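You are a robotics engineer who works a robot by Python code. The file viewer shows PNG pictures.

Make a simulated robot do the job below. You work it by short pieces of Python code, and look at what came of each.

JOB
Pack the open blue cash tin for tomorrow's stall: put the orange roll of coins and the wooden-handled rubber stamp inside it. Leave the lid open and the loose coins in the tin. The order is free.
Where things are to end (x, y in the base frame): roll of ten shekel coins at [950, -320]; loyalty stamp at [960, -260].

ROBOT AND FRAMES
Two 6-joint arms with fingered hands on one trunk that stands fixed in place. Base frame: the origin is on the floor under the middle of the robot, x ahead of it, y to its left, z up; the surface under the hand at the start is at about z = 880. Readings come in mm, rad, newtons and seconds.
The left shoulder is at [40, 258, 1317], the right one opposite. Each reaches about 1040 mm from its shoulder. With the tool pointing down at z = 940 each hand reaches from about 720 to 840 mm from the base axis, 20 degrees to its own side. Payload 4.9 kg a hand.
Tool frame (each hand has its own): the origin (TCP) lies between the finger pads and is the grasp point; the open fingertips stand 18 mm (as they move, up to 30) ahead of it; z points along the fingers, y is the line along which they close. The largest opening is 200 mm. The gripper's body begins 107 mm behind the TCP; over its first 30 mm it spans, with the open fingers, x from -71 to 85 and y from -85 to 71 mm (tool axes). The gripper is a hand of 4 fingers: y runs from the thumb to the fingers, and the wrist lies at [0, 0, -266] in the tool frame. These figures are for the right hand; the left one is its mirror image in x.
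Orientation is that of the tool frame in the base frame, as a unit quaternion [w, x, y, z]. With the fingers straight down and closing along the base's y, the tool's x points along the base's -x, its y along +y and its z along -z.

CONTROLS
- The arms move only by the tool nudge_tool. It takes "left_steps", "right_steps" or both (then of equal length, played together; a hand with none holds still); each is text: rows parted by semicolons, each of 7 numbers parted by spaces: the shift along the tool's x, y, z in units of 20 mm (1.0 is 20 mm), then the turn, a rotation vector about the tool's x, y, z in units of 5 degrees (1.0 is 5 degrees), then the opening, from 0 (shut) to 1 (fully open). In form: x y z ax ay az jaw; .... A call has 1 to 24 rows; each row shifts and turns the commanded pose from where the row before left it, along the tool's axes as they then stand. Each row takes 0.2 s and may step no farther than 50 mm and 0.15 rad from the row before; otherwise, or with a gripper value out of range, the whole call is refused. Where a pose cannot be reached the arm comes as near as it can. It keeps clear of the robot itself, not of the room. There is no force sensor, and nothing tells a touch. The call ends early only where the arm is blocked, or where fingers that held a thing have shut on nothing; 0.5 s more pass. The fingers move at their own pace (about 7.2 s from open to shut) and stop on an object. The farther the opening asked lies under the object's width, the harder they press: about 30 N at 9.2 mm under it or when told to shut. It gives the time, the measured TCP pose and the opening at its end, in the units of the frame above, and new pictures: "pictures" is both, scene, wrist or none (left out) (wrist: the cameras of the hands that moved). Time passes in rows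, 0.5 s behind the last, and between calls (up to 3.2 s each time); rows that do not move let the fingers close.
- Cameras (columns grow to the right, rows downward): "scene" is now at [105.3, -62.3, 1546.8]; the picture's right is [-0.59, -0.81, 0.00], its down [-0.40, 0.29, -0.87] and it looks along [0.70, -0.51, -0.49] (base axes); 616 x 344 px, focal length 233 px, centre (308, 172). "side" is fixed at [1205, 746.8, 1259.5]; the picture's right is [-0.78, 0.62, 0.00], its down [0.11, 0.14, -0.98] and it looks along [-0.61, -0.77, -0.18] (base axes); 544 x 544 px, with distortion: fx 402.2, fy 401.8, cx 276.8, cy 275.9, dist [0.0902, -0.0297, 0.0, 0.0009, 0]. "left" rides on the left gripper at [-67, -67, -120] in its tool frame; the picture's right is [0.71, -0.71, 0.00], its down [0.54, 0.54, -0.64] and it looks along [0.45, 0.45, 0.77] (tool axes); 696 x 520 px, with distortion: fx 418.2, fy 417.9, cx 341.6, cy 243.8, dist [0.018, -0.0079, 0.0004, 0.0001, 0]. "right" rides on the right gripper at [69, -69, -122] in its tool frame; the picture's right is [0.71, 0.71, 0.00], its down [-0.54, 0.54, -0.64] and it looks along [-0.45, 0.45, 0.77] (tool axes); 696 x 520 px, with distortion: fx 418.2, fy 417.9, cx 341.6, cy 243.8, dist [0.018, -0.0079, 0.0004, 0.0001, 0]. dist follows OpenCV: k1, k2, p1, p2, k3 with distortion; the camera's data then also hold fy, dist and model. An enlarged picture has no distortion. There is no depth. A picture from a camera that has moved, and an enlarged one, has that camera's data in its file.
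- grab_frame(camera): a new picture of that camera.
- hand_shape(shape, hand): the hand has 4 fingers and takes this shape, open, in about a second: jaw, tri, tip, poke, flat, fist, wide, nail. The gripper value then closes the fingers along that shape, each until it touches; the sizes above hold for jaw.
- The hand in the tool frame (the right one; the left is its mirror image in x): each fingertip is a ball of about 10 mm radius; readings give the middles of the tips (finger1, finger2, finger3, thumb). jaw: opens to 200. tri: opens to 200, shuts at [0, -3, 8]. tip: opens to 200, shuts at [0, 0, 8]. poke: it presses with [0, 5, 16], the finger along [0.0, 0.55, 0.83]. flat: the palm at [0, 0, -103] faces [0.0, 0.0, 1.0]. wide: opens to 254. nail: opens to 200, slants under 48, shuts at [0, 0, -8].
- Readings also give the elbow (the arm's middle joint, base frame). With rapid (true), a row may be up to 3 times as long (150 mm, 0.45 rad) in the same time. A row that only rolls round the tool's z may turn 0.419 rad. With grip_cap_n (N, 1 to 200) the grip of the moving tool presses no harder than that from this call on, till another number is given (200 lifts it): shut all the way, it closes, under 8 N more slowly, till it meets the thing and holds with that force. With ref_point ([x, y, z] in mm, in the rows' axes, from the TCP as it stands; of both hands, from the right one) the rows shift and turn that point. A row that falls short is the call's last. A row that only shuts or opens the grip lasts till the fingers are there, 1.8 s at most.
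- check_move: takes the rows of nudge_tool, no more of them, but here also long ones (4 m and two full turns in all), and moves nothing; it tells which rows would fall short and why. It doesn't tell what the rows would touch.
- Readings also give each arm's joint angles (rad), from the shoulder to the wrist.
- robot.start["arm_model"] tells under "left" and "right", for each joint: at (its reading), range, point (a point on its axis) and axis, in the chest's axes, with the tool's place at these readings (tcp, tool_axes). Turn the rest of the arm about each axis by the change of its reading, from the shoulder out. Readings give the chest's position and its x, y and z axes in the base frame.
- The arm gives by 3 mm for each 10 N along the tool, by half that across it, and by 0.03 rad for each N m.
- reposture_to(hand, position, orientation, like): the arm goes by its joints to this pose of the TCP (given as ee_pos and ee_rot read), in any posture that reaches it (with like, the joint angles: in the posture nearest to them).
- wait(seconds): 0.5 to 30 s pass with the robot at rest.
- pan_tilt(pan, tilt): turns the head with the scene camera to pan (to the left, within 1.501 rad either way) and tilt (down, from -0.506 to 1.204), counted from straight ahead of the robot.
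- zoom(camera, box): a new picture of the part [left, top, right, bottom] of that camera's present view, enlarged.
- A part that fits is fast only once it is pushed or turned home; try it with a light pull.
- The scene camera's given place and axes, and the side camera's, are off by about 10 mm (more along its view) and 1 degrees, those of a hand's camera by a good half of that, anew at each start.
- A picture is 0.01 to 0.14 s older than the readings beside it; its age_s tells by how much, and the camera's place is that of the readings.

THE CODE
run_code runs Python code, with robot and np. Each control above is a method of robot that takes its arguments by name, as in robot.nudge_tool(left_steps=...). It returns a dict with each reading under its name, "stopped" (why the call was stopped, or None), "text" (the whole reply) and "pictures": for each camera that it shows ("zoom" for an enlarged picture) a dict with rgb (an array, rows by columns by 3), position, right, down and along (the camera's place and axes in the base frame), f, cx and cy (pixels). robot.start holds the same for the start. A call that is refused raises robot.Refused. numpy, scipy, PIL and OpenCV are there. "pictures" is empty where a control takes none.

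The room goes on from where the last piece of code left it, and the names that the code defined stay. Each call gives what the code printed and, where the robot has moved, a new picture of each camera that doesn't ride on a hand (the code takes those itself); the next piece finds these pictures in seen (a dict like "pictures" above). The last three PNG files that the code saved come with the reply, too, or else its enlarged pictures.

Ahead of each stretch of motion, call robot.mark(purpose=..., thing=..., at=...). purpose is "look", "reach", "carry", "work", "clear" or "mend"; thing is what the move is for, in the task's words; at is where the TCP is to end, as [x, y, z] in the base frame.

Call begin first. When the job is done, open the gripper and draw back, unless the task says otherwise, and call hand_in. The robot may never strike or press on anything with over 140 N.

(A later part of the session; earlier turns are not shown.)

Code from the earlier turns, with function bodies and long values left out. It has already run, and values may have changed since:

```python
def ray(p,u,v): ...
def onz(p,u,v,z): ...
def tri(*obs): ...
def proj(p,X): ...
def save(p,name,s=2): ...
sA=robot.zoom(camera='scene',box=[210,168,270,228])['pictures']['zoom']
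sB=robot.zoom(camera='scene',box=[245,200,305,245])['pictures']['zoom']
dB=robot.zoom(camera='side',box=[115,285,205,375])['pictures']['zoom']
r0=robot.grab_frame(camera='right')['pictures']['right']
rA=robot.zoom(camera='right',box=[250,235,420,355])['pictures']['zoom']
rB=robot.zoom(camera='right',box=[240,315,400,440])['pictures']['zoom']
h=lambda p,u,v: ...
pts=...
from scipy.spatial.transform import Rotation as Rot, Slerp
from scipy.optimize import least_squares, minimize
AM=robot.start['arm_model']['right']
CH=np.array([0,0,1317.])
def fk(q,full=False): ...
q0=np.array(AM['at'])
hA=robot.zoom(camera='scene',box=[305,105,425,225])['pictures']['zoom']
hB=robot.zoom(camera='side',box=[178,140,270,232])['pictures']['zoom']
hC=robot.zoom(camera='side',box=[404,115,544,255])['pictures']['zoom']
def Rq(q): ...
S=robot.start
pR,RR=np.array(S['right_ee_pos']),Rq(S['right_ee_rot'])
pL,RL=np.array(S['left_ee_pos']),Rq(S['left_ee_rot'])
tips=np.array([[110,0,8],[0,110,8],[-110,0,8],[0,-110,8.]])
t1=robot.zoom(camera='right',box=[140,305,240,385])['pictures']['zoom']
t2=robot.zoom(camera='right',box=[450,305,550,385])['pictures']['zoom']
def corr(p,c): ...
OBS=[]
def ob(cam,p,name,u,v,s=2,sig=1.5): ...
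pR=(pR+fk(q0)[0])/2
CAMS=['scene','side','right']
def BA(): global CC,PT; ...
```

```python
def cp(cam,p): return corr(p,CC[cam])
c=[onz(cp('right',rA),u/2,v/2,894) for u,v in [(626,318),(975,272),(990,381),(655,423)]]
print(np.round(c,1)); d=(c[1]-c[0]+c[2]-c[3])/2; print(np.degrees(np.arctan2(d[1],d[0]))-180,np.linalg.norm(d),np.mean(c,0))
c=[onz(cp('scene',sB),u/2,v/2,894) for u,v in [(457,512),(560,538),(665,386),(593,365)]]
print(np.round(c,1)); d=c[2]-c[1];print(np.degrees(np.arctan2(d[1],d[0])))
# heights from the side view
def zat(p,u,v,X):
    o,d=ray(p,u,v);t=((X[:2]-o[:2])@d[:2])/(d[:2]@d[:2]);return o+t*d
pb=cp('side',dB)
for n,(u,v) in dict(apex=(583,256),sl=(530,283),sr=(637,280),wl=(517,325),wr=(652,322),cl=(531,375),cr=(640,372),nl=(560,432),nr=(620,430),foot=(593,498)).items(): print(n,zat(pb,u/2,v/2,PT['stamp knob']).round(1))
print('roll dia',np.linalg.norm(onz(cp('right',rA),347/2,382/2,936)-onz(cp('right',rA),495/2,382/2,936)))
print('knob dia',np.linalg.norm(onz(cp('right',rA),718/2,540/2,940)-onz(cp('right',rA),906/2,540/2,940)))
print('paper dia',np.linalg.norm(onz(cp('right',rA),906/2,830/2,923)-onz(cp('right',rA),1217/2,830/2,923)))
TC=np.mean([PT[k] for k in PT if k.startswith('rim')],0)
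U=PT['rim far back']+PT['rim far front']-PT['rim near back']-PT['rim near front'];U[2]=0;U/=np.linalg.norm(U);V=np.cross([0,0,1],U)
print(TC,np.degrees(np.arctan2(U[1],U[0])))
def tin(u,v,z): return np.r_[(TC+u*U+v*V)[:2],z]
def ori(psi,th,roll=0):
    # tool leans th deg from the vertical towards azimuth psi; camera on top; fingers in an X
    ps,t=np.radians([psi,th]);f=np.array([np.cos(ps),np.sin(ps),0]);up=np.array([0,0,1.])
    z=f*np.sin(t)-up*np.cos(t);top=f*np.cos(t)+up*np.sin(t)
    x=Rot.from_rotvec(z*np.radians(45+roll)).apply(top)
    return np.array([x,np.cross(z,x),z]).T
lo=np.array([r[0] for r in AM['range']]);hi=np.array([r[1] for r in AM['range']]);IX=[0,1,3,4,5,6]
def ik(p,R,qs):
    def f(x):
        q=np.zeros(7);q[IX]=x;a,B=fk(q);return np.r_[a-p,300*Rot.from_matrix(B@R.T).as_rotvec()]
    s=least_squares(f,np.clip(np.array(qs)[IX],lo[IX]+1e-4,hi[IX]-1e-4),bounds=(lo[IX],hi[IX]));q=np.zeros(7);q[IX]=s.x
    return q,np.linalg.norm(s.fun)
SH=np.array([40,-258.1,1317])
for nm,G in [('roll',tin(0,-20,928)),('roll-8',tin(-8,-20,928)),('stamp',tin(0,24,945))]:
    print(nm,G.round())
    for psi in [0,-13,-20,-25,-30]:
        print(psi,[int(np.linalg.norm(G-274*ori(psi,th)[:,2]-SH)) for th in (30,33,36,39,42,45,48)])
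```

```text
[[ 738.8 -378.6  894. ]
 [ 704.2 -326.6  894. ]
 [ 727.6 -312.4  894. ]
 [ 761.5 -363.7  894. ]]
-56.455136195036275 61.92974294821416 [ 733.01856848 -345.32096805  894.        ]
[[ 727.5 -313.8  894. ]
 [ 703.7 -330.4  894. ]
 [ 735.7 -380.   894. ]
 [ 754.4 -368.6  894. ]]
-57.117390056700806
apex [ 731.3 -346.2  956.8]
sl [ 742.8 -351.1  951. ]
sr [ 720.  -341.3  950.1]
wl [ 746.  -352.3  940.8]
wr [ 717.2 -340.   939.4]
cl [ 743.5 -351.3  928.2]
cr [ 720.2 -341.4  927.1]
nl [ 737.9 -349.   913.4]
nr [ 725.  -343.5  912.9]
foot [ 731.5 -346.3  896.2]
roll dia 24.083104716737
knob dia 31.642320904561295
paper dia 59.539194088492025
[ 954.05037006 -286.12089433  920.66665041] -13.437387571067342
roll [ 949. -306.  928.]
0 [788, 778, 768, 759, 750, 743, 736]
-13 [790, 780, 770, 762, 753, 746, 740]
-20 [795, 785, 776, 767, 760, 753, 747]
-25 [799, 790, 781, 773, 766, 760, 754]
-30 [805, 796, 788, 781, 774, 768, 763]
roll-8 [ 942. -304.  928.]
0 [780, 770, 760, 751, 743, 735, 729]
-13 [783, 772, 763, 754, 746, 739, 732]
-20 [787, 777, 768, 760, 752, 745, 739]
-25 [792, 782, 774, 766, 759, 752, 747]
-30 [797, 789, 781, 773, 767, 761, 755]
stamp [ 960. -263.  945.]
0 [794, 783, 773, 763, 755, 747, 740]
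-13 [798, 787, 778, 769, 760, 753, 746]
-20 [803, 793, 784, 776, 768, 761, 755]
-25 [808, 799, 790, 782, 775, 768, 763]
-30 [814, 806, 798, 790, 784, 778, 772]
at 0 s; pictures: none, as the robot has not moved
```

```python
CMD={'p':pR.copy(),'R':RR.copy(),'g':1.0}
def ease(n,a=.2):
    t=(np.arange(n)+.5)/n;w=np.minimum(1,np.minimum(t,1-t)/a+.15);return np.cumsum(w)/w.sum()
def seg(p0,R0,p1,R1,n,a=.2):
    sl=Slerp([0,1],Rot.from_matrix([R0,R1]))
    return [(p0+(p1-p0)*s,sl(min(s,1)).as_matrix()) for s in ease(n,a)]
def rows(path,g):
    p,R=CMD['p'],CMD['R'];out=[]
    gs=np.broadcast_to(g,len(path))
    for (p1,R1),gi in zip(path,gs):
        d=R.T@(p1-p)/20;w=np.degrees(Rot.from_matrix(R.T@R1).as_rotvec())/5
        out.append(' '.join('%.5f'%v for v in [*d,*w,gi]));p,R=p1,R1
    return '; '.join(out)
def go(path,g,**k):
    global last
    last=robot.nudge_tool(right_steps=rows(path,g),**k)
    CMD['p'],CMD['R']=path[-1];CMD['g']=np.ravel(g)[-1]
    print('stopped',last['stopped'],'pos',last['right_ee_pos'],'err',(np.array(last['right_ee_pos'])-CMD['p']).round(1),'rot err',np.degrees(Rot.from_matrix(Rq(last['right_ee_rot'])@CMD['R'].T).as_rotvec()).round(2),'w',last['right_gripper_width'],'\ntips',last['right_fingertips'],'\nq',last['right_joint angles'])
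    return last
def tcp(G,R): return np.array(G,float)-8*R[:,2]
Rg=ori(0,41)
pre=tcp([716,-418.4,1000],Rg)
# turn about the hand's own axis while it leans forward
roll0=np.degrees(Rot.from_matrix(ori(0,0).T@RR).as_rotvec())
print(roll0)
path=[(pR+(pre-pR)*s,ori(0,41*s,roll0[2]*(1-s))) for s in ease(24,.2)]
q=q0
for p,R in path[::3]+[path[-1]]:
    q,e=ik(p,R,q);print(q.round(2),round(e,2),fk(q,True)[2][3].round())
for G,R in [([726,-418,923],Rg),(tin(-3,-20,985),ori(-24,41)),(tin(-3,-20,928),ori(-24,41)),([732,-346,1000],ori(-58,43)),([732,-346,941],ori(-58,43)),(tin(0,24,945),ori(-15,43))]:
    q,e=ik(tcp(G,R),R,q);print(np.round(G),q.round(2),round(e,2),fk(q,True)[2][3].round())
print(robot.check_move(right_steps=rows(path,.3))['text'])
Rp=ori(-24,41)
print(robot.check_move(right_steps=rows(path[5::6]+[(tcp([726,-418,923],Rg),Rg),(tcp([726,-418,1000],Rg),Rg),(tcp(tin(-3,-20,985),Rp),Rp),(tcp(tin(-3,-20,928),Rp),Rp)],.3))['text'])
```

```text
[  0.           0.         156.67582089]
[ 0.18  1.93  0.    1.98 -1.8   1.93  1.67] 0.0 [  49. -607. 1452.]
[ 0.1   1.98  0.    1.99 -1.71  1.72  1.51] 0.0 [  58. -601. 1467.]
[-0.03  2.06  0.    1.99 -1.6   1.4   1.25] 0.0 [  77. -587. 1492.]
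[-0.16  2.16  0.    1.99 -1.51  1.08  0.99] 0.0 [ 106. -569. 1516.]
[-0.31  2.27  0.    1.97 -1.44  0.78  0.75] 0.0 [ 144. -545. 1535.]
[-0.46  2.38  0.    1.93 -1.45  0.49  0.57] 0.0 [ 190. -515. 1544.]
[-0.62  2.49  0.    1.88 -1.73  0.24  0.65] 0.0 [ 239. -483. 1541.]
[-0.74  2.57  0.    1.82 -2.73  0.17  1.39] 4.49 [ 276. -461. 1525.]
[-0.76  2.57  0.    1.8  -2.86  0.17  1.42] 12.17 [ 280. -461. 1521.]
[ 726 -418  923] [-0.88  2.57  0.    1.72 -2.86  0.12  1.44] 52.83 [ 302. -461. 1491.]
[ 946. -305.  985.] [-0.78  2.57  0.    1.63 -2.86  0.02  1.81] 267.6 [ 283. -461. 1517.]
[ 946. -305.  928.] [-0.84  2.57  0.    1.61 -2.86  0.02  1.81] 281.95 [ 295. -461. 1502.]
[ 732 -346 1000] [-0.65  2.57  0.    2.   -2.48  0.57  1.65] 187.82 [ 256. -461. 1545.]
[ 732 -346  941] [-0.77  2.57  0.    1.97 -2.66  0.56  1.83] 194.81 [ 282. -461. 1519.]
[ 960. -263.  945.] [-0.95  2.57  0.    1.59 -1.   -0.43  0.02] 280.31 [ 313. -461. 1473.]
right hand would fall short: row 22, 23 (row 22: joint 2 at its end (1 is at the shoulder); short by 11.0 mm and 0.087 rad; another posture of the arm reaches the last pose)
right fingertips at the last pose, as now bent (base frame): [[775.0, -496.0, 1050.0], [658.0, -496.0, 949.0], [658.0, -341.0, 949.0], [775.0, -341.0, 1051.0]]
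right hand would fall short: row 4, 5, 6, 7, 8 (row 4: joint 2 at its end (1 is at the shoulder); short by 25.0 mm and 0.175 rad; another posture of the arm reaches the last pose)
right fingertips at the last pose, as now bent (base frame): [[969.0, -399.0, 978.0], [863.0, -352.0, 877.0], [925.0, -211.0, 877.0], [1032.0, -258.0, 979.0]]
at 0 s; pictures: scene, side
```

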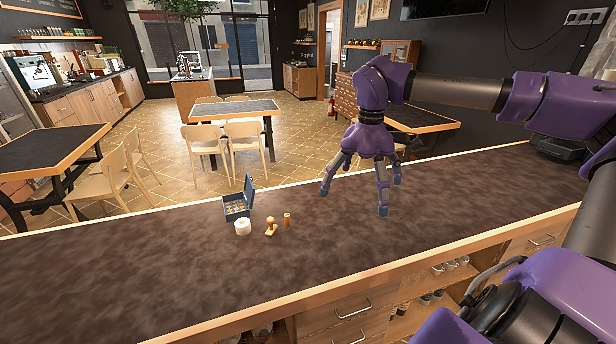

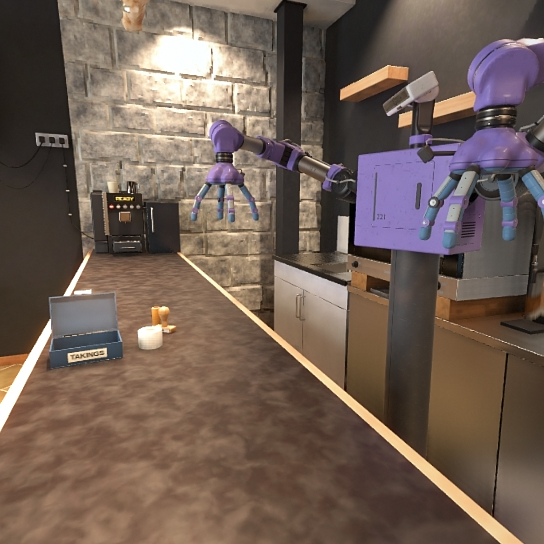

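```python
rng=np.random.default_rng(0)
def allik(p,R,n=40):
    out=[]
    for _ in range(n):
        q,e=ik(p,R,lo+(hi-lo)*rng.random(7))
        if e<.5 and not any(abs(q-o).max()<.03 for o in out): out.append(q)
    return out
pre=tcp([680,-418,1090],Rg)
sols=allik(pre,Rg)
way=[([726,-418,1000],Rg),([726,-418,923],Rg),([760,-340,1040],ori(-8,41)),(tin(-3,-20,1000),ori(-24,41)),(tin(-3,-20,928),ori(-24,41)),([850,-290,1040],ori(-35,41)),([732,-346,1020],ori(-58,43)),([732,-346,941],ori(-58,43)),([850,-290,1040],ori(-35,43)),(tin(0,24,945),ori(-15,43))]
for q in sols:
    print('SOL',q.round(2),fk(q,True)[2][3].round())
    for s_ in np.linspace(0,1,6):
        a,B=fk(q0+(q-q0)*s_);print('   lin',a.round(),B[:,2].round(2))
    for G,R in way:
        q,e=ik(tcp(G,R),R,q);print('  ',np.round(G),q.round(2),round(e,2),fk(q,True)[2][3].round())
sc=cp('scene',S['pictures']['scene'])
print([onz(sc,u,v,880).round() for u,v in [(160,340),(380,272),(580,205)]])
```

```text
SOL [-0.5   2.47  0.    1.95 -2.03  0.28  0.47] [ 208. -490. 1558.]
   lin [ 429. -488. 1210.] [ 0.  0. -1.]
   lin [ 490. -531. 1191.] [ 0.17 -0.19 -0.97]
   lin [ 553. -550. 1180.] [ 0.34 -0.31 -0.89]
   lin [ 612. -537. 1166.] [ 0.5  -0.31 -0.81]
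   lin [ 657. -491. 1140.] [ 0.62 -0.2  -0.76]
   lin [ 675. -418. 1096.] [ 0.66  0.   -0.75]
   [ 726 -418 1000] [-0.77  2.57  0.    1.78 -2.86  0.14  1.43] 18.4 [ 281. -461. 1519.]
   [ 726 -418  923] [-0.88  2.57  0.    1.72 -2.86  0.12  1.44] 52.83 [ 302. -461. 1491.]
   [ 760 -340 1040] [-0.65  2.57  0.    1.88 -2.86  0.17  1.53] 92.44 [ 255. -461. 1547.]
   [ 946. -305. 1000.] [-0.86  2.57  0.    1.6  -0.91 -0.26 -0.02] 255.39 [ 299. -461. 1496.]
   [ 946. -305.  928.] [-0.97  2.57  0.    1.56 -0.9  -0.34  0.01] 267.32 [ 317. -461. 1466.]
   [ 850 -290 1040] [-0.68  2.57  0.    1.84  0.19 -0.26 -0.98] 224.19 [ 263. -461. 1539.]
   [ 732 -346 1020] [-0.61  2.57  0.    2.01  1.01 -0.58 -1.26] 186.06 [ 247. -461. 1554.]
   [ 732 -346  941] [-0.77  2.57  0.    1.97  0.77 -0.56 -1.03] 194.74 [ 282. -461. 1519.]
   [ 850 -290 1040] [-0.69  2.57  0.    1.85  0.17 -0.3  -0.94] 224.04 [ 264. -461. 1539.]
   [ 960. -263.  945.] [-0.95  2.57  0.    1.59 -1.   -0.43  0.02] 280.31 [ 313. -461. 1473.]
SOL [-0.5   2.47  0.    1.95  1.25 -0.28 -2.53] [ 208. -490. 1558.]
   lin [ 429. -488. 1210.] [ 0.  0. -1.]
   lin [ 458. -379. 1202.] [ 0.05  0.38 -0.92]
   lin [ 520. -294. 1223.] [ 0.21  0.66 -0.72]
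   lin [ 611. -276. 1234.] [ 0.5   0.67 -0.55]
   lin [ 683. -331. 1191.] [ 0.72  0.4  -0.56]
   lin [ 675. -418. 1096.] [ 0.66  0.   -0.75]
   [ 726 -418 1000] [-0.78  2.57  0.    1.78  0.1  -0.17 -1.37] 15.54 [ 284. -461. 1515.]
   [ 726 -418  923] [-0.96  2.57  0.    1.72 -0.37 -0.29 -0.85] 28.62 [ 315. -461. 1470.]
   [ 760 -340 1040] [-0.67  2.57  0.    1.88  0.07 -0.22 -1.21] 91.06 [ 261. -461. 1541.]
   [ 946. -305. 1000.] [-0.86  2.57  0.    1.6  -0.91 -0.26 -0.02] 255.39 [ 299. -461. 1496.]
   [ 946. -305.  928.] [-0.97  2.57  0.    1.56 -0.9  -0.34  0.01] 267.32 [ 317. -461. 1466.]
   [ 850 -290 1040] [-0.68  2.57  0.    1.84  0.19 -0.26 -0.98] 224.19 [ 263. -461. 1539.]
   [ 732 -346 1020] [-0.61  2.57  0.    2.01  1.01 -0.58 -1.26] 186.06 [ 247. -461. 1554.]
   [ 732 -346  941] [-0.77  2.57  0.    1.97  0.77 -0.56 -1.03] 194.74 [ 282. -461. 1519.]
   [ 850 -290 1040] [-0.69  2.57  0.    1.85  0.17 -0.3  -0.94] 224.04 [ 264. -461. 1539.]
   [ 960. -263.  945.] [-0.95  2.57  0.    1.59 -1.   -0.43  0.02] 280.31 [ 313. -461. 1473.]
[array([563.,  75., 880.]), array([ 351., -544.,  880.]), array([   23., -1577.,   880.])]
at 0 s; pictures: none, as the robot has not moved
```

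```python
def ikpos(w,qs):
    def f(x):
        q=np.zeros(7);q[[0,1,3]]=x;return fk(q,True)[2][5]-w
    s=least_squares(f,qs);return s.x,np.linalg.norm(s.fun)
for G,R in [([680,-418,1090],Rg)]+way:
    w=np.array(G)-274*R[:,2]
    x,e=ikpos(w,[.5,.4,1.5]);print(np.round(G),w.round(),x.round(2),round(e,1))
    for a,b in [(-2.5,1.5),(-1,1.5),(1,1.5),(2.5,1.5),(-2.5,-1.5),(-1,-1.5),(1,-1.5),(2.5,-1.5)]:
        for c_ in (-2,0,2):
            q,e=ik(tcp(G,R),R,[x[0],x[1],0,x[2],a,b,c_])
            if e<.5: print('    ',q.round(2));break
```

```text
[ 680 -418 1090] [ 500. -418. 1297.] [0.41 0.67 1.95] 0.0
     [-0.5   2.47  0.    1.95 -2.03  0.28  0.47]
     [-0.5   2.47  0.    1.95 -2.03  0.28  0.47]
[ 726 -418 1000] [ 546. -418. 1207.] [0.38 0.5  1.76] 0.0
     [ 0.38  0.5   0.    1.76  0.99 -1.68  2.96]
     [ 0.38  0.5   0.    1.76  0.99 -1.68  2.96]
     [ 0.38  0.5   0.    1.76  0.99 -1.68  2.96]
     [ 0.38  0.5   0.    1.76  0.99 -1.68  2.96]
     [ 0.38  0.5   0.    1.76  0.99 -1.68  2.96]
     [ 0.38  0.5   0.    1.76  0.99 -1.68  2.96]
[ 726 -418  923] [ 546. -418. 1130.] [0.29 0.46 1.68] 0.0
     [ 0.29  0.46  0.    1.68  0.87 -1.48  2.84]
     [ 0.29  0.46  0.    1.68  0.87 -1.48  2.84]
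     [ 0.29  0.46  0.    1.68  0.87 -1.48  2.84]
     [ 0.29  0.46  0.    1.68  0.87 -1.48  2.84]
     [ 0.29  0.46  0.    1.68  0.87 -1.48  2.84]
     [ 0.29  0.46  0.    1.68  0.87 -1.48  2.84]
[ 760 -340 1040] [ 582. -315. 1247.] [0.53 0.17 1.73] 0.0
     [ 0.53  0.17  0.    1.73  2.61  1.89 -1.26]
     [ 0.53  0.17  0.    1.73  2.61  1.89 -1.26]
     [ 0.53  0.17  0.    1.73  2.61  1.89 -1.26]
[ 946. -305. 1000.] [ 782. -232. 1207.] [ 1.08 -0.04  0.66] 0.0
     [ 1.08 -0.04  0.    0.66  2.44  1.29 -0.65]
     [ 1.08 -0.04  0.    0.66  2.44  1.29 -0.65]
     [ 1.08 -0.04  0.    0.66  2.44  1.29 -0.65]
     [ 1.08 -0.04  0.    0.66  2.44  1.29 -0.65]
[ 946. -305.  928.] [ 782. -232. 1135.] [ 1.08 -0.04  0.48] 0.0
     [ 1.09 -0.04  0.    0.47  2.47  1.09 -0.5 ]
     [ 1.09 -0.04  0.    0.47  2.47  1.09 -0.5 ]
     [ 1.09 -0.04  0.    0.47  2.47  1.09 -0.5 ]
     [ 1.09 -0.04  0.    0.47  2.47  1.09 -0.5 ]
[ 850 -290 1040] [ 703. -187. 1247.] [ 0.83 -0.13  1.22] 0.0
     [ 0.83 -0.13  0.    1.22  2.08  1.76 -0.75]
     [ 0.83 -0.13  0.    1.22  2.08  1.76 -0.75]
     [ 0.83 -0.13  0.    1.22  2.08  1.76 -0.75]
     [ 0.83 -0.13  0.    1.22  0.03 -1.76 -2.8 ]
     [ 0.83 -0.13  0.    1.22  0.03 -1.76 -2.8 ]
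     [ 0.83 -0.13  0.    1.22  0.03 -1.76 -2.8 ]
     [ 0.83 -0.13  0.    1.22  0.03 -1.76 -2.8 ]
[ 732 -346 1020] [ 633. -188. 1220.] [ 0.62 -0.17  1.52] 0.0
     [ 0.62 -0.17  0.    1.52  1.67  2.04 -0.66]
     [ 0.62 -0.17  0.    1.52  1.67  2.04 -0.66]
     [ 0.62 -0.17  0.    1.52  1.67  2.04 -0.66]
     [ 0.62 -0.17  0.    1.52 -0.1  -2.04 -2.43]
     [ 0.62 -0.17  0.    1.52 -0.1  -2.04 -2.43]
     [ 0.62 -0.17  0.    1.52 -0.1  -2.04 -2.43]
     [ 0.62 -0.17  0.    1.52 -0.1  -2.04 -2.43]
[ 732 -346  941] [ 633. -188. 1141.] [ 0.53 -0.16  1.44] 0.0
     [ 0.53 -0.15  0.    1.44 -0.18 -1.86 -2.42]
     [ 0.53 -0.15  0.    1.44  1.78  1.86 -0.46]
     [ 0.53 -0.15  0.    1.44  1.78  1.86 -0.46]
     [ 0.53 -0.15  0.    1.44 -0.18 -1.86 -2.42]
     [ 0.53 -0.15  0.    1.44 -0.18 -1.86 -2.42]
     [ 0.53 -0.15  0.    1.44 -0.18 -1.86 -2.42]
     [ 0.53 -0.15  0.    1.44 -0.18 -1.86 -2.42]
[ 850 -290 1040] [ 697. -183. 1240.] [ 0.81 -0.14  1.24] 0.0
     [ 0.81 -0.14  0.    1.24  2.07  1.72 -0.73]
     [ 0.81 -0.14  0.    1.24  2.07  1.72 -0.73]
     [ 0.81 -0.14  0.    1.24  2.07  1.72 -0.73]
     [ 0.81 -0.14  0.    1.24 -0.02 -1.72 -2.82]
     [ 0.81 -0.14  0.    1.24 -0.02 -1.72 -2.82]
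     [ 0.81 -0.14  0.    1.24 -0.02 -1.72 -2.82]
     [ 0.81 -0.14  0.    1.24 -0.02 -1.72 -2.82]
[ 960. -263.  945.] [ 779. -214. 1145.] [ 1.06 -0.06  0.55] 0.0
     [ 1.06 -0.06  0.    0.54  2.56  1.05 -0.66]
     [ 1.06 -0.06  0.    0.54  2.56  1.05 -0.66]
     [ 1.06 -0.06  0.    0.54  2.56  1.05 -0.66]
     [ 1.06 -0.06  0.    0.54  2.56  1.05 -0.66]
at 0 s; pictures: none, as the robot has not moved
```

```python
O=lambda psi,th: ori(psi,th,-90)
Rg=O(0,41)
pre=tcp([665,-420,1090],Rg)
qpre,e=ik(pre,Rg,[.4,.6,0,1.9,1.1,-1.9,1.5]);print(qpre.round(2),e)
for s_ in np.linspace(0,1,11):
    a,B,P=fk(q0+(qpre-q0)*s_,True);d=(pre-pR)/np.linalg.norm(pre-pR);v=a-pR
    print('   lin',a.round(),B[:,2].round(2),'off',np.linalg.norm(v-d*np.clip(v@d,0,np.linalg.norm(pre-pR))).round(),'elbow',P[3].round(),'wrist',P[5].round())
q=qpre
Z90=Rot.from_euler('z',-90,degrees=True).as_matrix()
for G,R in way:
    R=R@Z90;q,e=ik(tcp(G,R),R,q);print('  ',np.round(G),q.round(2),round(e,2),fk(q,True)[2][3].round())
```

```text
[ 0.36  0.74  0.    1.99  1.28 -1.87  1.66] 6.601034259274811e-12
   lin [ 429. -488. 1210.] [ 0.  0. -1.] off 0.0 elbow [  48. -608. 1452.] wrist [ 429. -488. 1476.]
   lin [ 489. -406. 1212.] [ 0.22  0.34 -0.91] off 72.0 elbow [  54. -621. 1410.] wrist [ 431. -496. 1456.]
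   lin [ 545. -332. 1261.] [ 0.42  0.63 -0.65] off 162.0 elbow [  62. -629. 1368.] wrist [ 434. -501. 1435.]
   lin [ 594. -298. 1342.] [ 0.58  0.77 -0.27] off 250.0 elbow [  72. -631. 1325.] wrist [ 439. -502. 1413.]
   lin [ 636. -318. 1420.] [0.72 0.68 0.1 ] off 314.0 elbow [  83. -629. 1283.] wrist [ 444. -500. 1393.]
   lin [ 674. -381. 1461.] [0.84 0.43 0.33] off 342.0 elbow [  95. -621. 1242.] wrist [ 450. -494. 1373.]
   lin [ 705. -456. 1443.] [0.94 0.11 0.34] off 331.0 elbow [ 109. -608. 1202.] wrist [ 457. -485. 1354.]
   lin [ 725. -507. 1371.] [ 0.98 -0.13  0.13] off 284.0 elbow [ 123. -590. 1165.] wrist [ 464. -473. 1336.]
   lin [ 726. -515. 1269.] [ 0.96 -0.21 -0.19] off 204.0 elbow [ 138. -568. 1130.] wrist [ 471. -458. 1321.]
   lin [ 702. -479. 1170.] [ 0.84 -0.15 -0.52] off 104.0 elbow [ 153. -541. 1099.] wrist [ 478. -440. 1308.]
   lin [ 660. -420. 1096.] [ 0.66 -0.   -0.75] off 0.0 elbow [ 169. -510. 1071.] wrist [ 485. -420. 1297.]
   [ 726 -418 1000] [ 0.38  0.5   0.    1.76  0.99 -1.68  1.38] 0.0 [ 191. -438. 1026.]
   [ 726 -418  923] [ 0.29  0.46  0.    1.68  0.87 -1.48  1.26] 0.0 [ 167. -423. 1006.]
   [ 760 -340 1040] [ 0.53  0.17  0.    1.73  0.68 -1.89  1.52] 0.0 [ 256. -320. 1017.]
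   [ 946. -305. 1000.] [ 1.08 -0.04  0.    0.66  0.02 -1.29  1.65] 0.0 [ 385. -244. 1172.]
   [ 946. -305.  928.] [ 1.09 -0.04  0.    0.47 -0.09 -1.09  1.65] 0.0 [ 385. -245. 1172.]
   [ 850 -290 1040] [ 0.83 -0.13  0.    1.22  0.03 -1.76  1.91] 0.0 [ 336. -209. 1092.]
   [ 732 -346 1020] [ 0.62 -0.17  0.    1.52 -0.1  -2.04  2.28] 0.0 [ 279. -197. 1035.]
   [ 732 -346  941] [ 0.53 -0.15  0.    1.44 -0.18 -1.86  2.29] 0.0 [ 254. -201. 1015.]
   [ 850 -290 1040] [ 0.81 -0.14  0.    1.24 -0.02 -1.72  1.89] 0.0 [ 330. -206. 1086.]
   [ 960. -263.  945.] [ 1.06 -0.06  0.    0.54 -0.02 -1.05  1.47] 0.0 [ 381. -236. 1164.]
at 0 s; pictures: none, as the robot has not moved
```

```python
def quat(R): x,y,z,w=Rot.from_matrix(R).as_quat();return [float(w),float(x),float(y),float(z)]
robot.mark(purpose='reach',thing='orange roll of coins',at=[float(v) for v in pre.round()])
try:
    last=robot.reposture_to(hand='right',position=[float(v) for v in pre],orientation=quat(Rg),like=[float(v) for v in qpre])
    print(last['text']);CMD['p'],CMD['R']=pre.copy(),Rg.copy()
except robot.Refused as e: print('refused',e)
```

```text
clock: 7.5
left_ee_pos: [444.3, 405.3, 1200.5]
left_ee_rot: [0.001, 0.0, 1.0, 0.0]
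left_gripper_width: 200.0
left_shape: jaw
left_fingertips: [[-109.4, 0.1, 8.2], [-0.1, 109.2, 8.3], [109.4, -0.6, 8.5], [0.7, -110.3, 8.0]]
left_joint angles: [-0.024, 2.395, 0.0, 2.056, 2.73, -1.419, 2.323]
left_elbow: [79.4, 513.4, 1589.4]
right_ee_pos: [658.8, -420.5, 1094.9]
right_ee_rot: [0.134, 0.867, 0.357, 0.322]
right_gripper_width: 199.9
right_shape: jaw
right_fingertips: [[109.9, 0.0, 7.7], [0.0, 108.6, 8.0], [-108.3, 0.4, 8.5], [-0.1, -110.2, 7.7]]
right_joint angles: [0.365, 0.737, 0.0, 1.993, 1.279, -1.871, 1.665]
right_elbow: [167.4, -508.1, 1070.1]
chest position: [-0.0, -0.5, 1316.4]
chest axes: [[1.0, 0.0, 0.0001], [0.0, 1.0, 0.0001], [-0.0001, -0.0001, 1.0]]
head pan, tilt: [-0.63, 0.517]
at 7 s; pictures: scene, side
```

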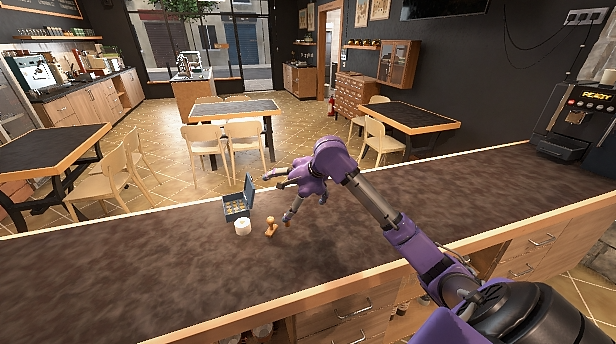

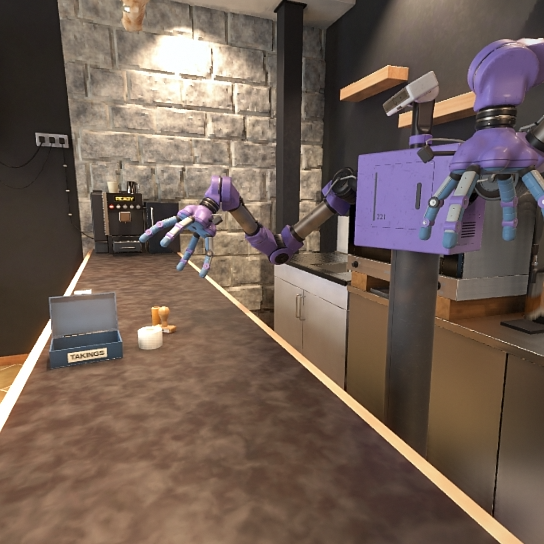

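```python
print((np.array(last['right_ee_pos'])-CMD['p']).round(1),np.degrees(Rot.from_matrix(Rq(last['right_ee_rot'])@CMD['R'].T).as_rotvec()).round(2))
print(robot.check_move(right_steps=rows([(tcp(G,R@Z90),R@Z90) for G,R in way],.3))['text'])
r1=robot.grab_frame(camera='right')['pictures']['right'];save(r1,'a.png',2)
for k in PT: print(k,(proj(cp('right',r1),PT[k])*2).round())
```

```text
[-1.  -0.5 -1.1] [ 0.02  0.19 -0.23]
every row is in reach
right fingertips at the last pose, as now bent (base frame): [[1035.0, -202.0, 998.0], [994.0, -352.0, 998.0], [885.0, -323.0, 893.0], [925.0, -173.0, 892.0]]
bot near back [ 729. -265.]
bot near front [ 793. -677.]
coin f1 [ 989. -408.]
coin f2 [ 954. -437.]
coin f3 [ 916. -468.]
coin m3 [ 894. -370.]
lid top far [1209.  -65.]
lid top near [1036. -152.]
paper top [ 679. -565.]
rim far back [1020. -160.]
rim far front [1115. -471.]
rim near back [ 811. -266.]
rim near front [ 897. -718.]
roll top [519. 146.]
stamp knob [ 509. -130.]
at 7 s; pictures: scene, side, a.png
```

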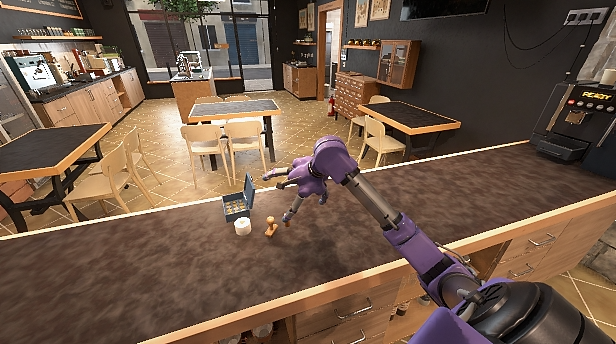

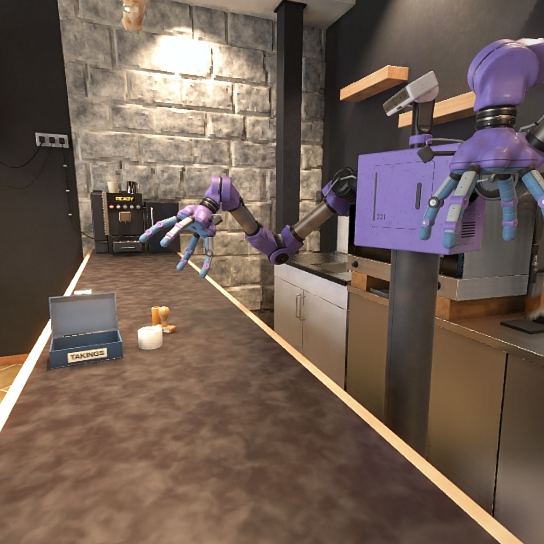

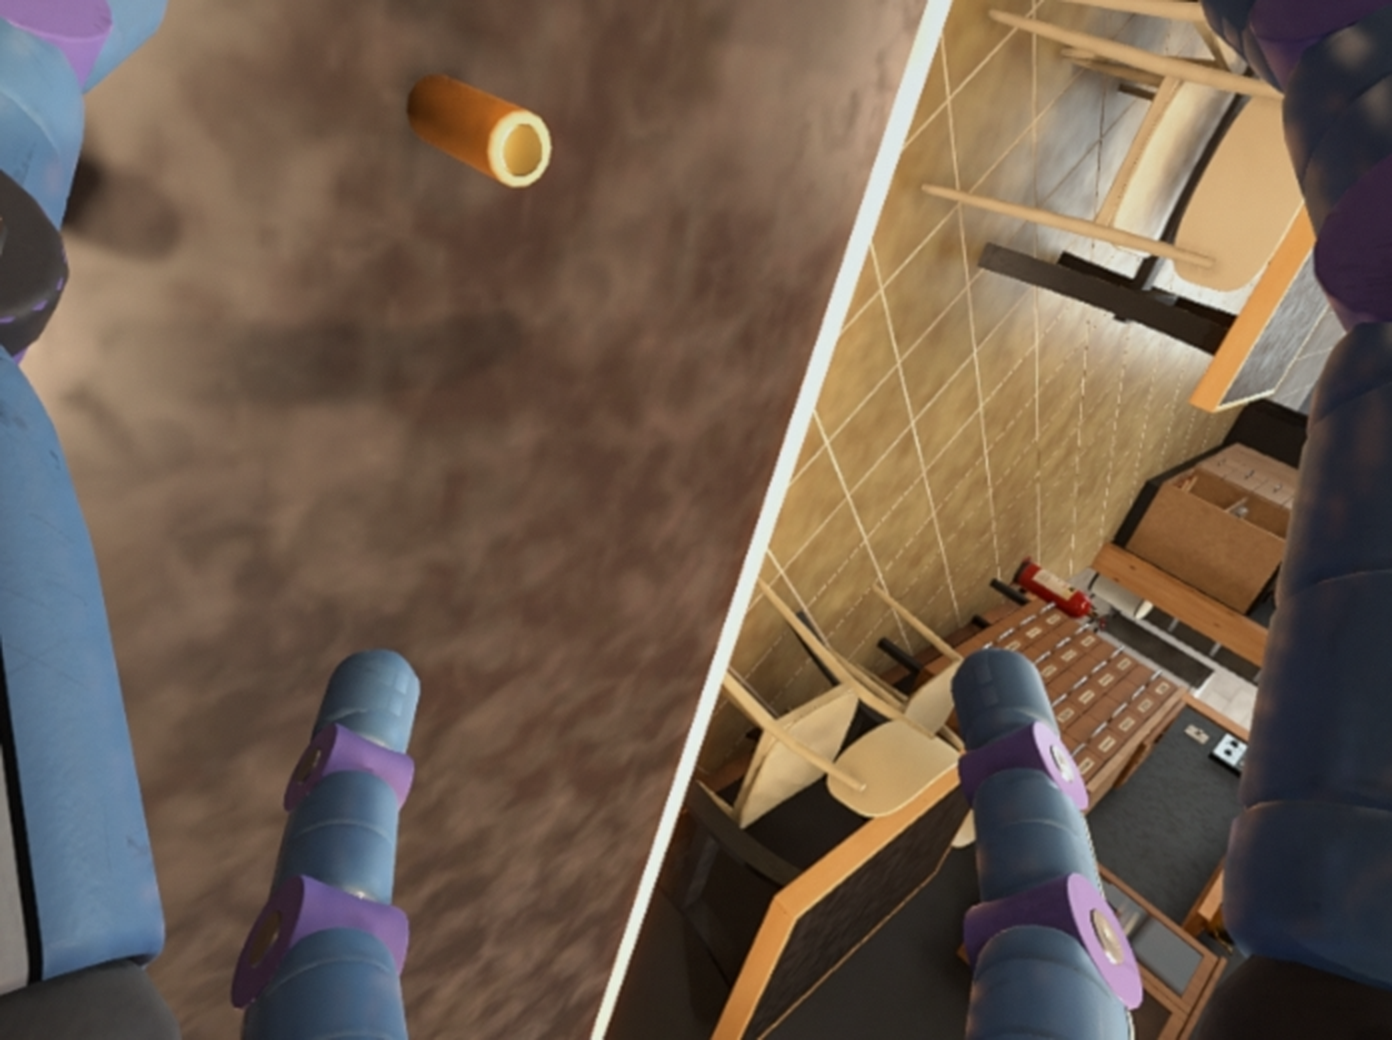

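```python
ob('right',r1,'roll top',520,148,2,1.0)
p1=tcp([721,-418.4,972],Rg)
robot.mark(purpose='reach',thing='orange roll of coins',at=[float(v) for v in tcp([726,-418,923],Rg).round()])
go(seg(CMD['p'],CMD['R'],p1,Rg,24),.27,pictures='wrist')
r2=last['pictures']['right'];save(r2,'a.png',2)
def zbox(cam,X,w,h=None):
    base=robot.grab_frame(camera=cam)['pictures'][cam]
    u,v=proj(cp(cam,base),X);h=h or w
    return robot.zoom(camera=cam,box=[int(u-w/2),int(v-h/2),int(u+w/2),int(v+h/2)])['pictures']['zoom']
d2=zbox('side',[700,-418,980],90);save(d2,'b.png')
s2=zbox('scene',[700,-418,980],90,56);save(s2,'c.png')
```

```text
stopped None pos [714.3, -418.6, 977.8] err [-1.5 -0.2 -0.2] rot err [ 0.02  0.19 -0.23] w 53.1 
tips [[36.5, -0.4, 8.3], [-0.5, 36.5, 7.8], [-35.6, 1.0, 7.9], [-0.1, -37.3, 7.0]] 
q [0.325, 0.501, 0.0, 1.754, 0.948, -1.602, 1.356]
at 13 s; pictures: scene, side, a.png, b.png, c.png
```

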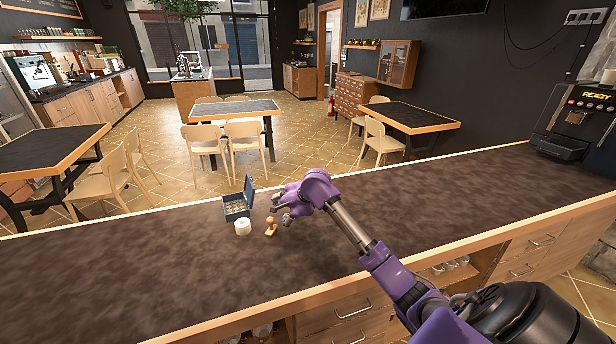

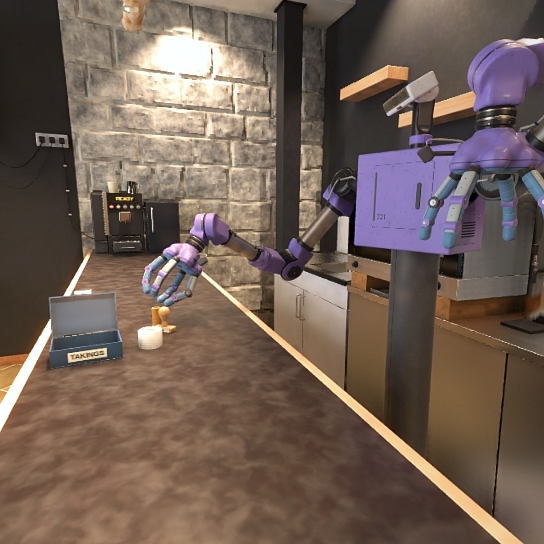

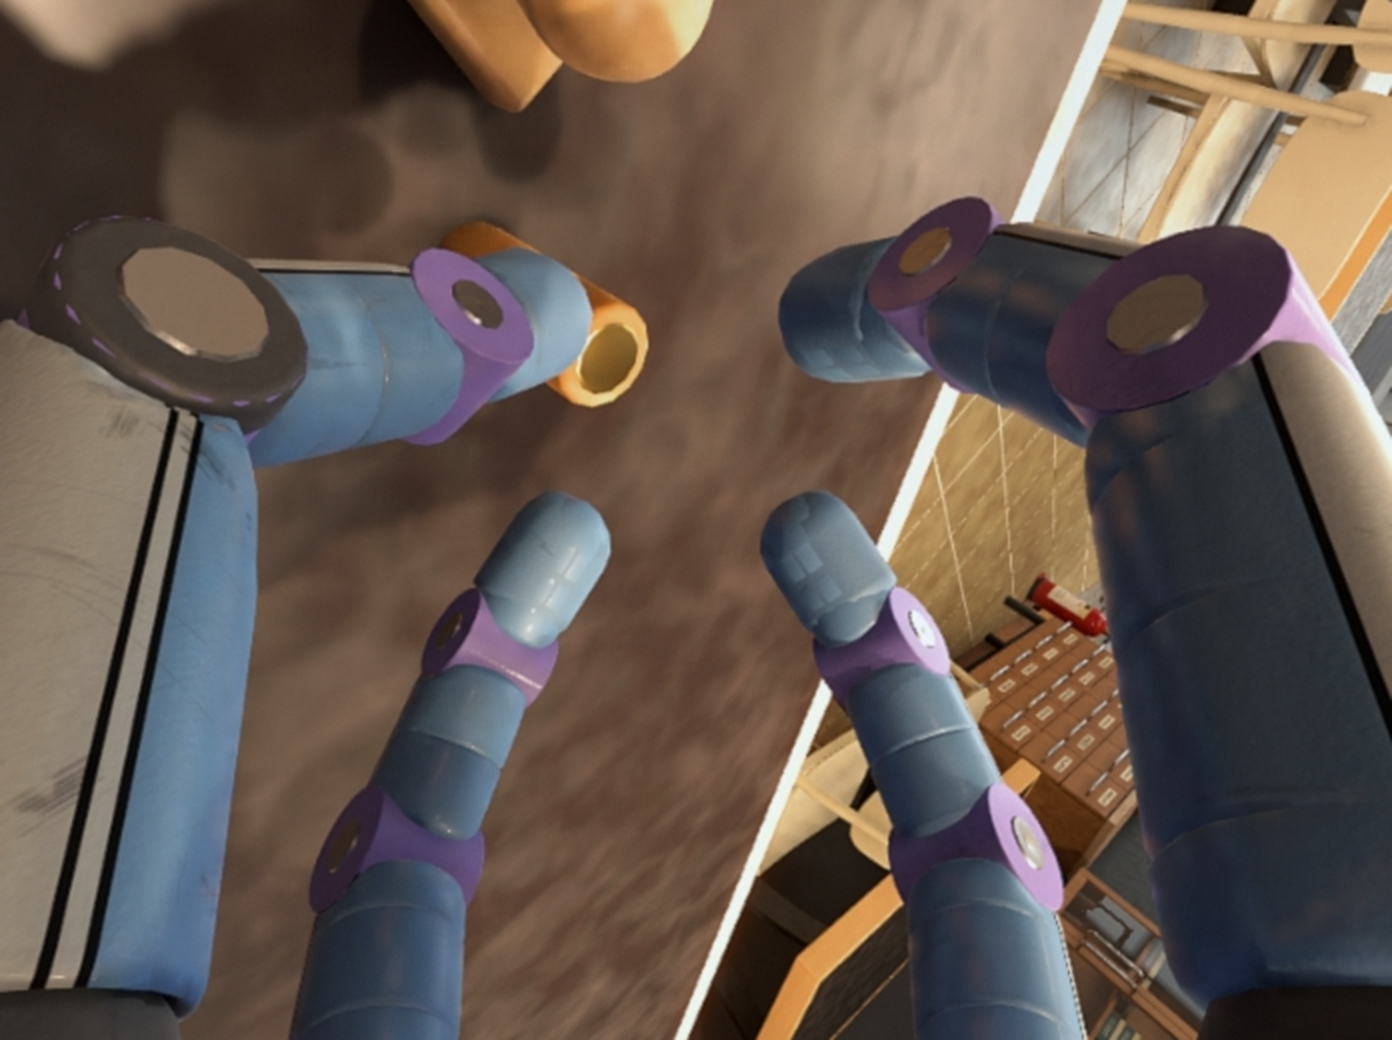

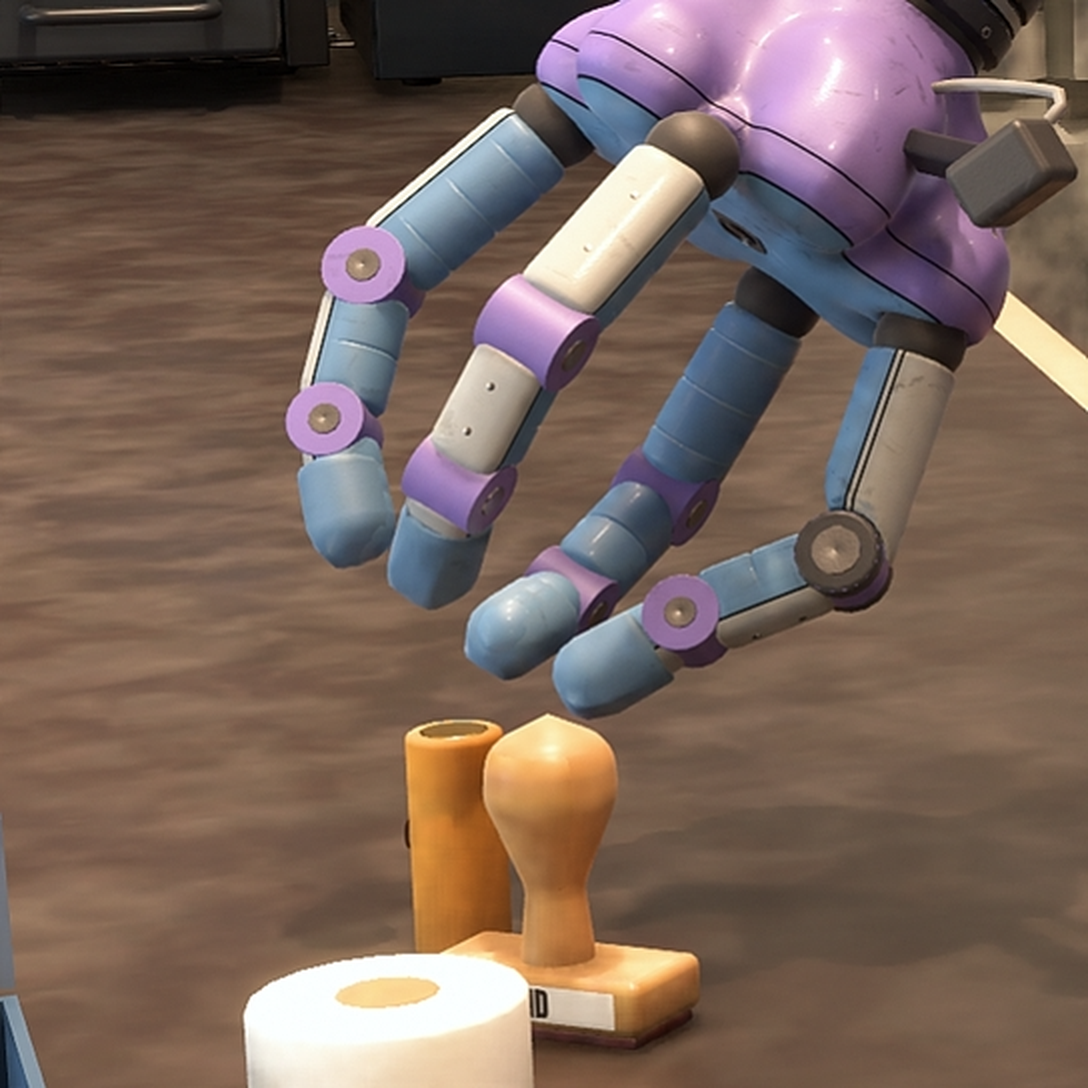

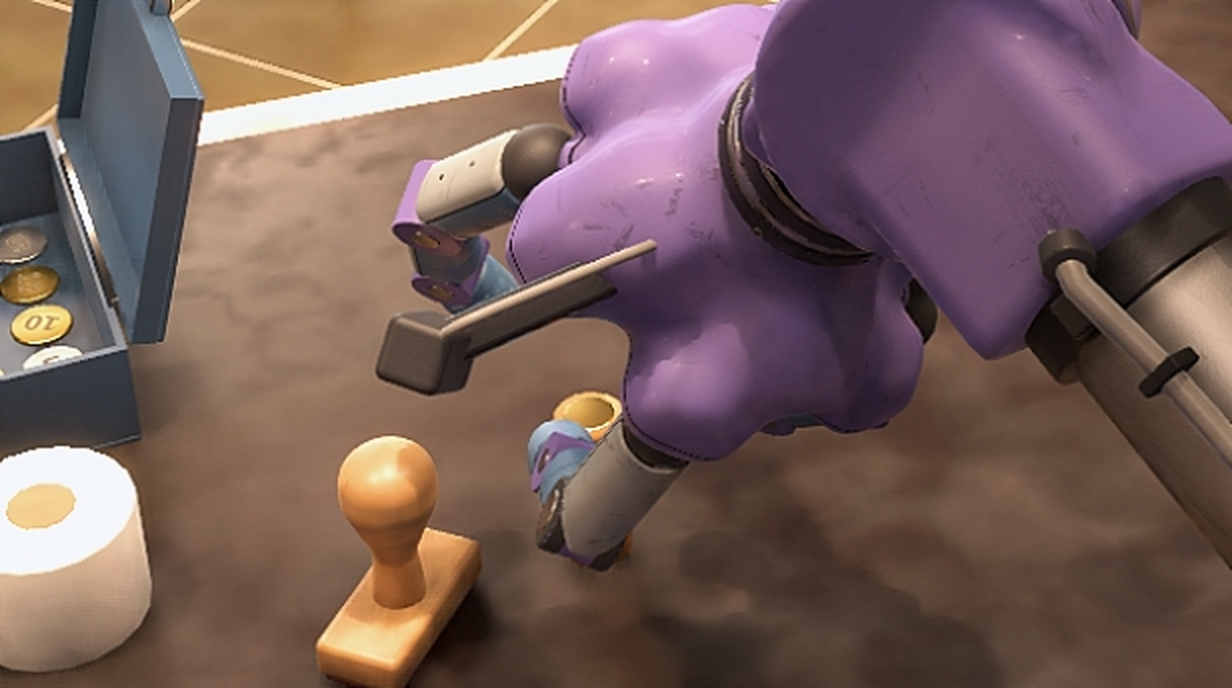

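```python
pm,Rm=np.array(last['right_ee_pos']),Rq(last['right_ee_rot'])
ob('right',r2,'roll top',606,354,2,1.5)
tp=lambda r:np.array([[r,0,8],[0,r,8],[-r,0,8],[0,-r,8.]])
T=tp(36.7)
for i,uv in {0:(838,315),1:(811,541),2:(560,542),3:(531,314)}.items(): ob('right',r2,pm+Rm@T[i],*uv,2,2.5)
for i,uv in {0:(430,568),1:(346,526),2:(506,637),3:(595,675)}.items(): ob('side',d2,pm+Rm@T[i],*uv,2,2)
s=BA()
def plane(cam,p,u,v,ax,val):
    o,d=ray(cp(cam,p),u/2,v/2);o=Rm.T@(o-pm);d=Rm.T@d;return (o+d*(val-o[ax])/d[ax]).round(1)
print('f2',plane('side',d2,362,263,0,12.5),plane('side',d2,322,417,0,11),plane('side',d2,555,122,0,0))
print('th',plane('side',d2,835,548,0,13),plane('side',d2,679,611,0,11),plane('side',d2,921,330,0,0))
print('f3',plane('right',r2,343,845,1,-12.5),plane('right',r2,450,628,1,-11))
print('f2',plane('right',r2,1028,845,0,12.5),plane('right',r2,920,628,0,11))
```

```text
rms 0.47 max 2.0
scene [  1.22   2.58 -23.43  -0.23   0.46   0.53]
side [ 8.51  1.05  7.04  0.17  0.51 -0.1 ]
right [ 0.21 -1.4   3.59 -0.75  0.12  0.05]
bot near back [ 869.9 -317.   881.2] [2.  1.1 1.8]
bot near front [ 892.3 -220.4  881.7] [0.9 1.  0.8]
coin f1 [1011.7 -271.5  886. ] [2.6 1.3 1.9]
coin f2 [ 985.8 -265.3  885.8] [2.4 1.3 1.8]
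coin f3 [ 959.6 -259.2  885.9] [2.3 1.2 1.8]
coin m3 [ 952.3 -285.9  886.4] [2.3 1.2 1.8]
lid top far [1007.8 -378.6 1020.5] [0.8 1.1 0.8]
lid top near [ 862.4 -344.  1020.5] [0.7 0.9 0.7]
paper top [ 807.4 -260.   925.7] [0.8 0.9 0.7]
rim far back [1014.1 -352.   923. ] [0.8 1.5 1. ]
rim far front [1037.  -255.4  922.8] [0.9 1.2 0.9]
rim near back [ 869.1 -317.4  922.6] [0.8 0.9 0.8]
rim near front [ 892.  -220.5  922.6] [0.9 1.  0.8]
roll top [ 725.5 -418.3  938.8] [0.5 0.5 0.6]
stamp knob [ 731.2 -346.5  942.3] [0.7 0.7 0.6]
f2 [ 12.5  70.9 -49.1] [ 11.   55.8 -10.7] [   0.    56.5 -108.1]
th [ 13.  -75.2 -49.2] [ 11.  -50.5 -15.7] [   0.   -57.  -110.4]
f3 [-67.  -12.5 -50.9] [-52.7 -11.  -13. ]
f2 [ 12.5  66.9 -51.4] [ 11.   53.1 -13. ]
at 13 s; pictures: none, as the robot has not moved
```

```python
from scipy.optimize import brentq
from functools import lru_cache
TC=np.mean([PT[k] for k in PT if k.startswith('rim')],0);ZR=TC[2]
@lru_cache(None)
def hand_pts(r):
    L=[61.5,41.5,26.3];P=[];nm=[]
    for k,d in enumerate([(1,0),(0,1),(-1,0),(0,-1)]):
        ratio=.63 if k<3 else -.11
        def J(x):
            a=[x[0],x[0]-x[1],x[0]-x[1]*(1+ratio)];j=[np.array([56.5,-110.])]
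            for l,t in zip(L,a): j.append(j[-1]+l*np.array([np.sin(t),np.cos(t)]))
            return j
        j=J(least_squares(lambda x:J(x)[-1]-[r,8],[.1,.6]).x)
        if k==3: j[1]=j[1]+[6,0]
        rad=[13,14.5,12.5,10.5]
        for i in range(3):
            for t in np.linspace(0,1,8):
                a=j[i]*(1-t)+j[i+1]*t;P.append([d[0]*a[0],d[1]*a[0],a[1],rad[i]*(1-t)+rad[i+1]*t]);nm.append(f'f{k+1}l{i+1}:{t:.1f}')
    for a in np.linspace(0,2*np.pi,32,endpoint=False):
        for rr in (30,55): P.append([rr*np.cos(a),rr*np.sin(a),-121,17]);nm.append('palm')
    P.append([72,-72,-130,22]);nm.append('cam')
    return np.array(P),nm
def boxd(X,c,h): q=abs(X-c)-h;return np.linalg.norm(np.maximum(q,0),axis=1)+np.minimum(q.max(1),0)
def cyld(X,c,r,z0,z1):
    q=np.c_[np.linalg.norm(X[:,:2]-np.array(c)[:2],axis=1)-r,abs(X[:,2]-(z0+z1)/2)-(z1-z0)/2];return np.linalg.norm(np.maximum(q,0),axis=1)+np.minimum(q.max(1),0)
def clear(G,R,r,extra={}):
    H,nm=hand_pts(r);X=tcp(G,R)+H[:,:3]@R.T
    Y=np.c_[(X-TC)@U,(X-TC)@V,X[:,2]-ZR]
    D={'back':boxd(Y,[0,-48.7,-21],[75,1.3,21]),'front':boxd(Y,[0,48.7,-21],[75,1.3,21]),'near':boxd(Y,[-73.7,0,-21],[1.3,50,21])}
    a=np.radians(15.3);W=Y-[0,-50.5,1];Z=np.c_[W[:,0],W[:,1]*np.cos(a)+W[:,2]*np.sin(a),-W[:,1]*np.sin(a)+W[:,2]*np.cos(a)]
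    D['lid']=boxd(Z,[0,-6,50.5],[75,6,50.5]);D['latch']=boxd(Z,[0,-6,106],[20,5,6])
    D['paper']=cyld(X,PT['paper top'],30,880,926)
    for k,(c,rr,z0,z1) in extra.items(): D[k]=cyld(X,c,rr,z0,z1)
    return sorted([(round(float((d-H[:,3]).min()),1),k,nm[(d-H[:,3]).argmin()]) for k,d in D.items()])
for u in (0,-8):
  for v in (-8,-14,-20):
    G=tin(u,v,930);best=[]
    for th in range(35,50):
        for psi in range(-40,-10):
            R=O(psi,th);w=np.linalg.norm(G-274*R[:,2]-SH)
            if w<769: best.append((clear(G,R,29)[:2],th,psi,int(w)))
    best.sort(reverse=True);print(u,v,G.round(),best[0])
    for th in (39,41,43): print('      ',[b for b in best if b[1]==th][:1])
print(clear([725.5,-418.3,925],Rg,37,{'stamp':(PT['stamp knob'],16,900,957)})[:2])
```

```text
0 -8 [ 951. -294.  930.] ([(-0.8, 'front', 'f4l2:0.4'), (-0.6, 'back', 'f3l2:0.7')], 41, -23, 767)
       [([(-4.5, 'lid', 'f3l1:1.0'), (-3.1, 'back', 'f3l2:0.9')], 39, -19, 768)]
       [([(-0.8, 'front', 'f4l2:0.4'), (-0.6, 'back', 'f3l2:0.7')], 41, -23, 767)]
       [([(-2.3, 'front', 'f4l2:0.3'), (-2.2, 'back', 'f3l2:0.7')], 43, -22, 761)]
0 -14 [ 950. -300.  930.] ([(-3.4, 'front', 'f4l2:0.3'), (-2.8, 'back', 'f3l2:0.7')], 44, -28, 767)
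       [([(-9.0, 'lid', 'f3l1:1.0'), (-7.7, 'back', 'f3l2:1.0')], 39, -20, 767)]
       [([(-5.5, 'back', 'f3l2:0.9'), (-4.1, 'lid', 'f3l2:0.1')], 41, -24, 767)]
       [([(-3.4, 'back', 'f3l2:0.9'), (-2.1, 'front', 'f4l2:0.3')], 43, -27, 767)]
0 -20 [ 948. -306.  930.] ([(-5.4, 'back', 'f3l2:0.7'), (-5.1, 'near', 'f3l2:0.4')], 46, -32, 768)
       [([(-11.8, 'lid', 'f3l2:0.1'), (-11.4, 'back', 'f3l2:1.0')], 39, -22, 768)]
       [([(-9.4, 'back', 'f3l2:1.0'), (-7.4, 'lid', 'f3l2:0.1')], 41, -26, 768)]
       [([(-8.5, 'back', 'f3l2:0.9'), (-5.7, 'lid', 'f3l2:0.7')], 43, -28, 767)]
-8 -8 [ 943. -292.  930.] ([(-0.1, 'near', 'f3l2:0.6'), (0.2, 'back', 'f3l2:0.9')], 38, -23, 768)
       [([(-0.9, 'near', 'f3l2:0.6'), (-0.1, 'back', 'f3l2:0.9')], 39, -23, 765)]
       [([(-2.2, 'near', 'f3l2:0.6'), (-1.5, 'back', 'f3l2:0.7')], 41, -22, 759)]
       [([(-3.7, 'near', 'f3l2:0.4'), (-3.0, 'back', 'f3l2:0.7')], 43, -21, 753)]
-8 -14 [ 942. -298.  930.] ([(-2.8, 'back', 'f3l2:0.9'), (-2.7, 'near', 'f3l2:0.6')], 40, -27, 766)
       [([(-3.3, 'back', 'f3l2:1.0'), (-1.6, 'near', 'f3l2:0.6')], 39, -26, 767)]
       [([(-3.5, 'near', 'f3l2:0.6'), (-3.1, 'back', 'f3l2:0.9')], 41, -27, 764)]
       [([(-4.8, 'near', 'f3l2:0.6'), (-4.3, 'back', 'f3l2:0.9')], 43, -26, 758)]
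-8 -20 [ 941. -304.  930.] ([(-5.9, 'back', 'f3l2:0.9'), (-5.9, 'near', 'f3l2:0.6')], 43, -31, 765)
       [([(-8.5, 'back', 'f3l2:1.0'), (-6.5, 'lid', 'f2l1:1.0')], 39, -27, 767)]
       [([(-6.3, 'back', 'f3l2:1.0'), (-6.2, 'lid', 'f2l2:1.0')], 41, -30, 767)]
       [([(-5.9, 'back', 'f3l2:0.9'), (-5.9, 'near', 'f3l2:0.6')], 43, -31, 765)]
[(8.0, 'stamp', 'f1l2:1.0'), (100.7, 'paper', 'f1l2:1.0')]
at 13 s; pictures: none, as the robot has not moved
```

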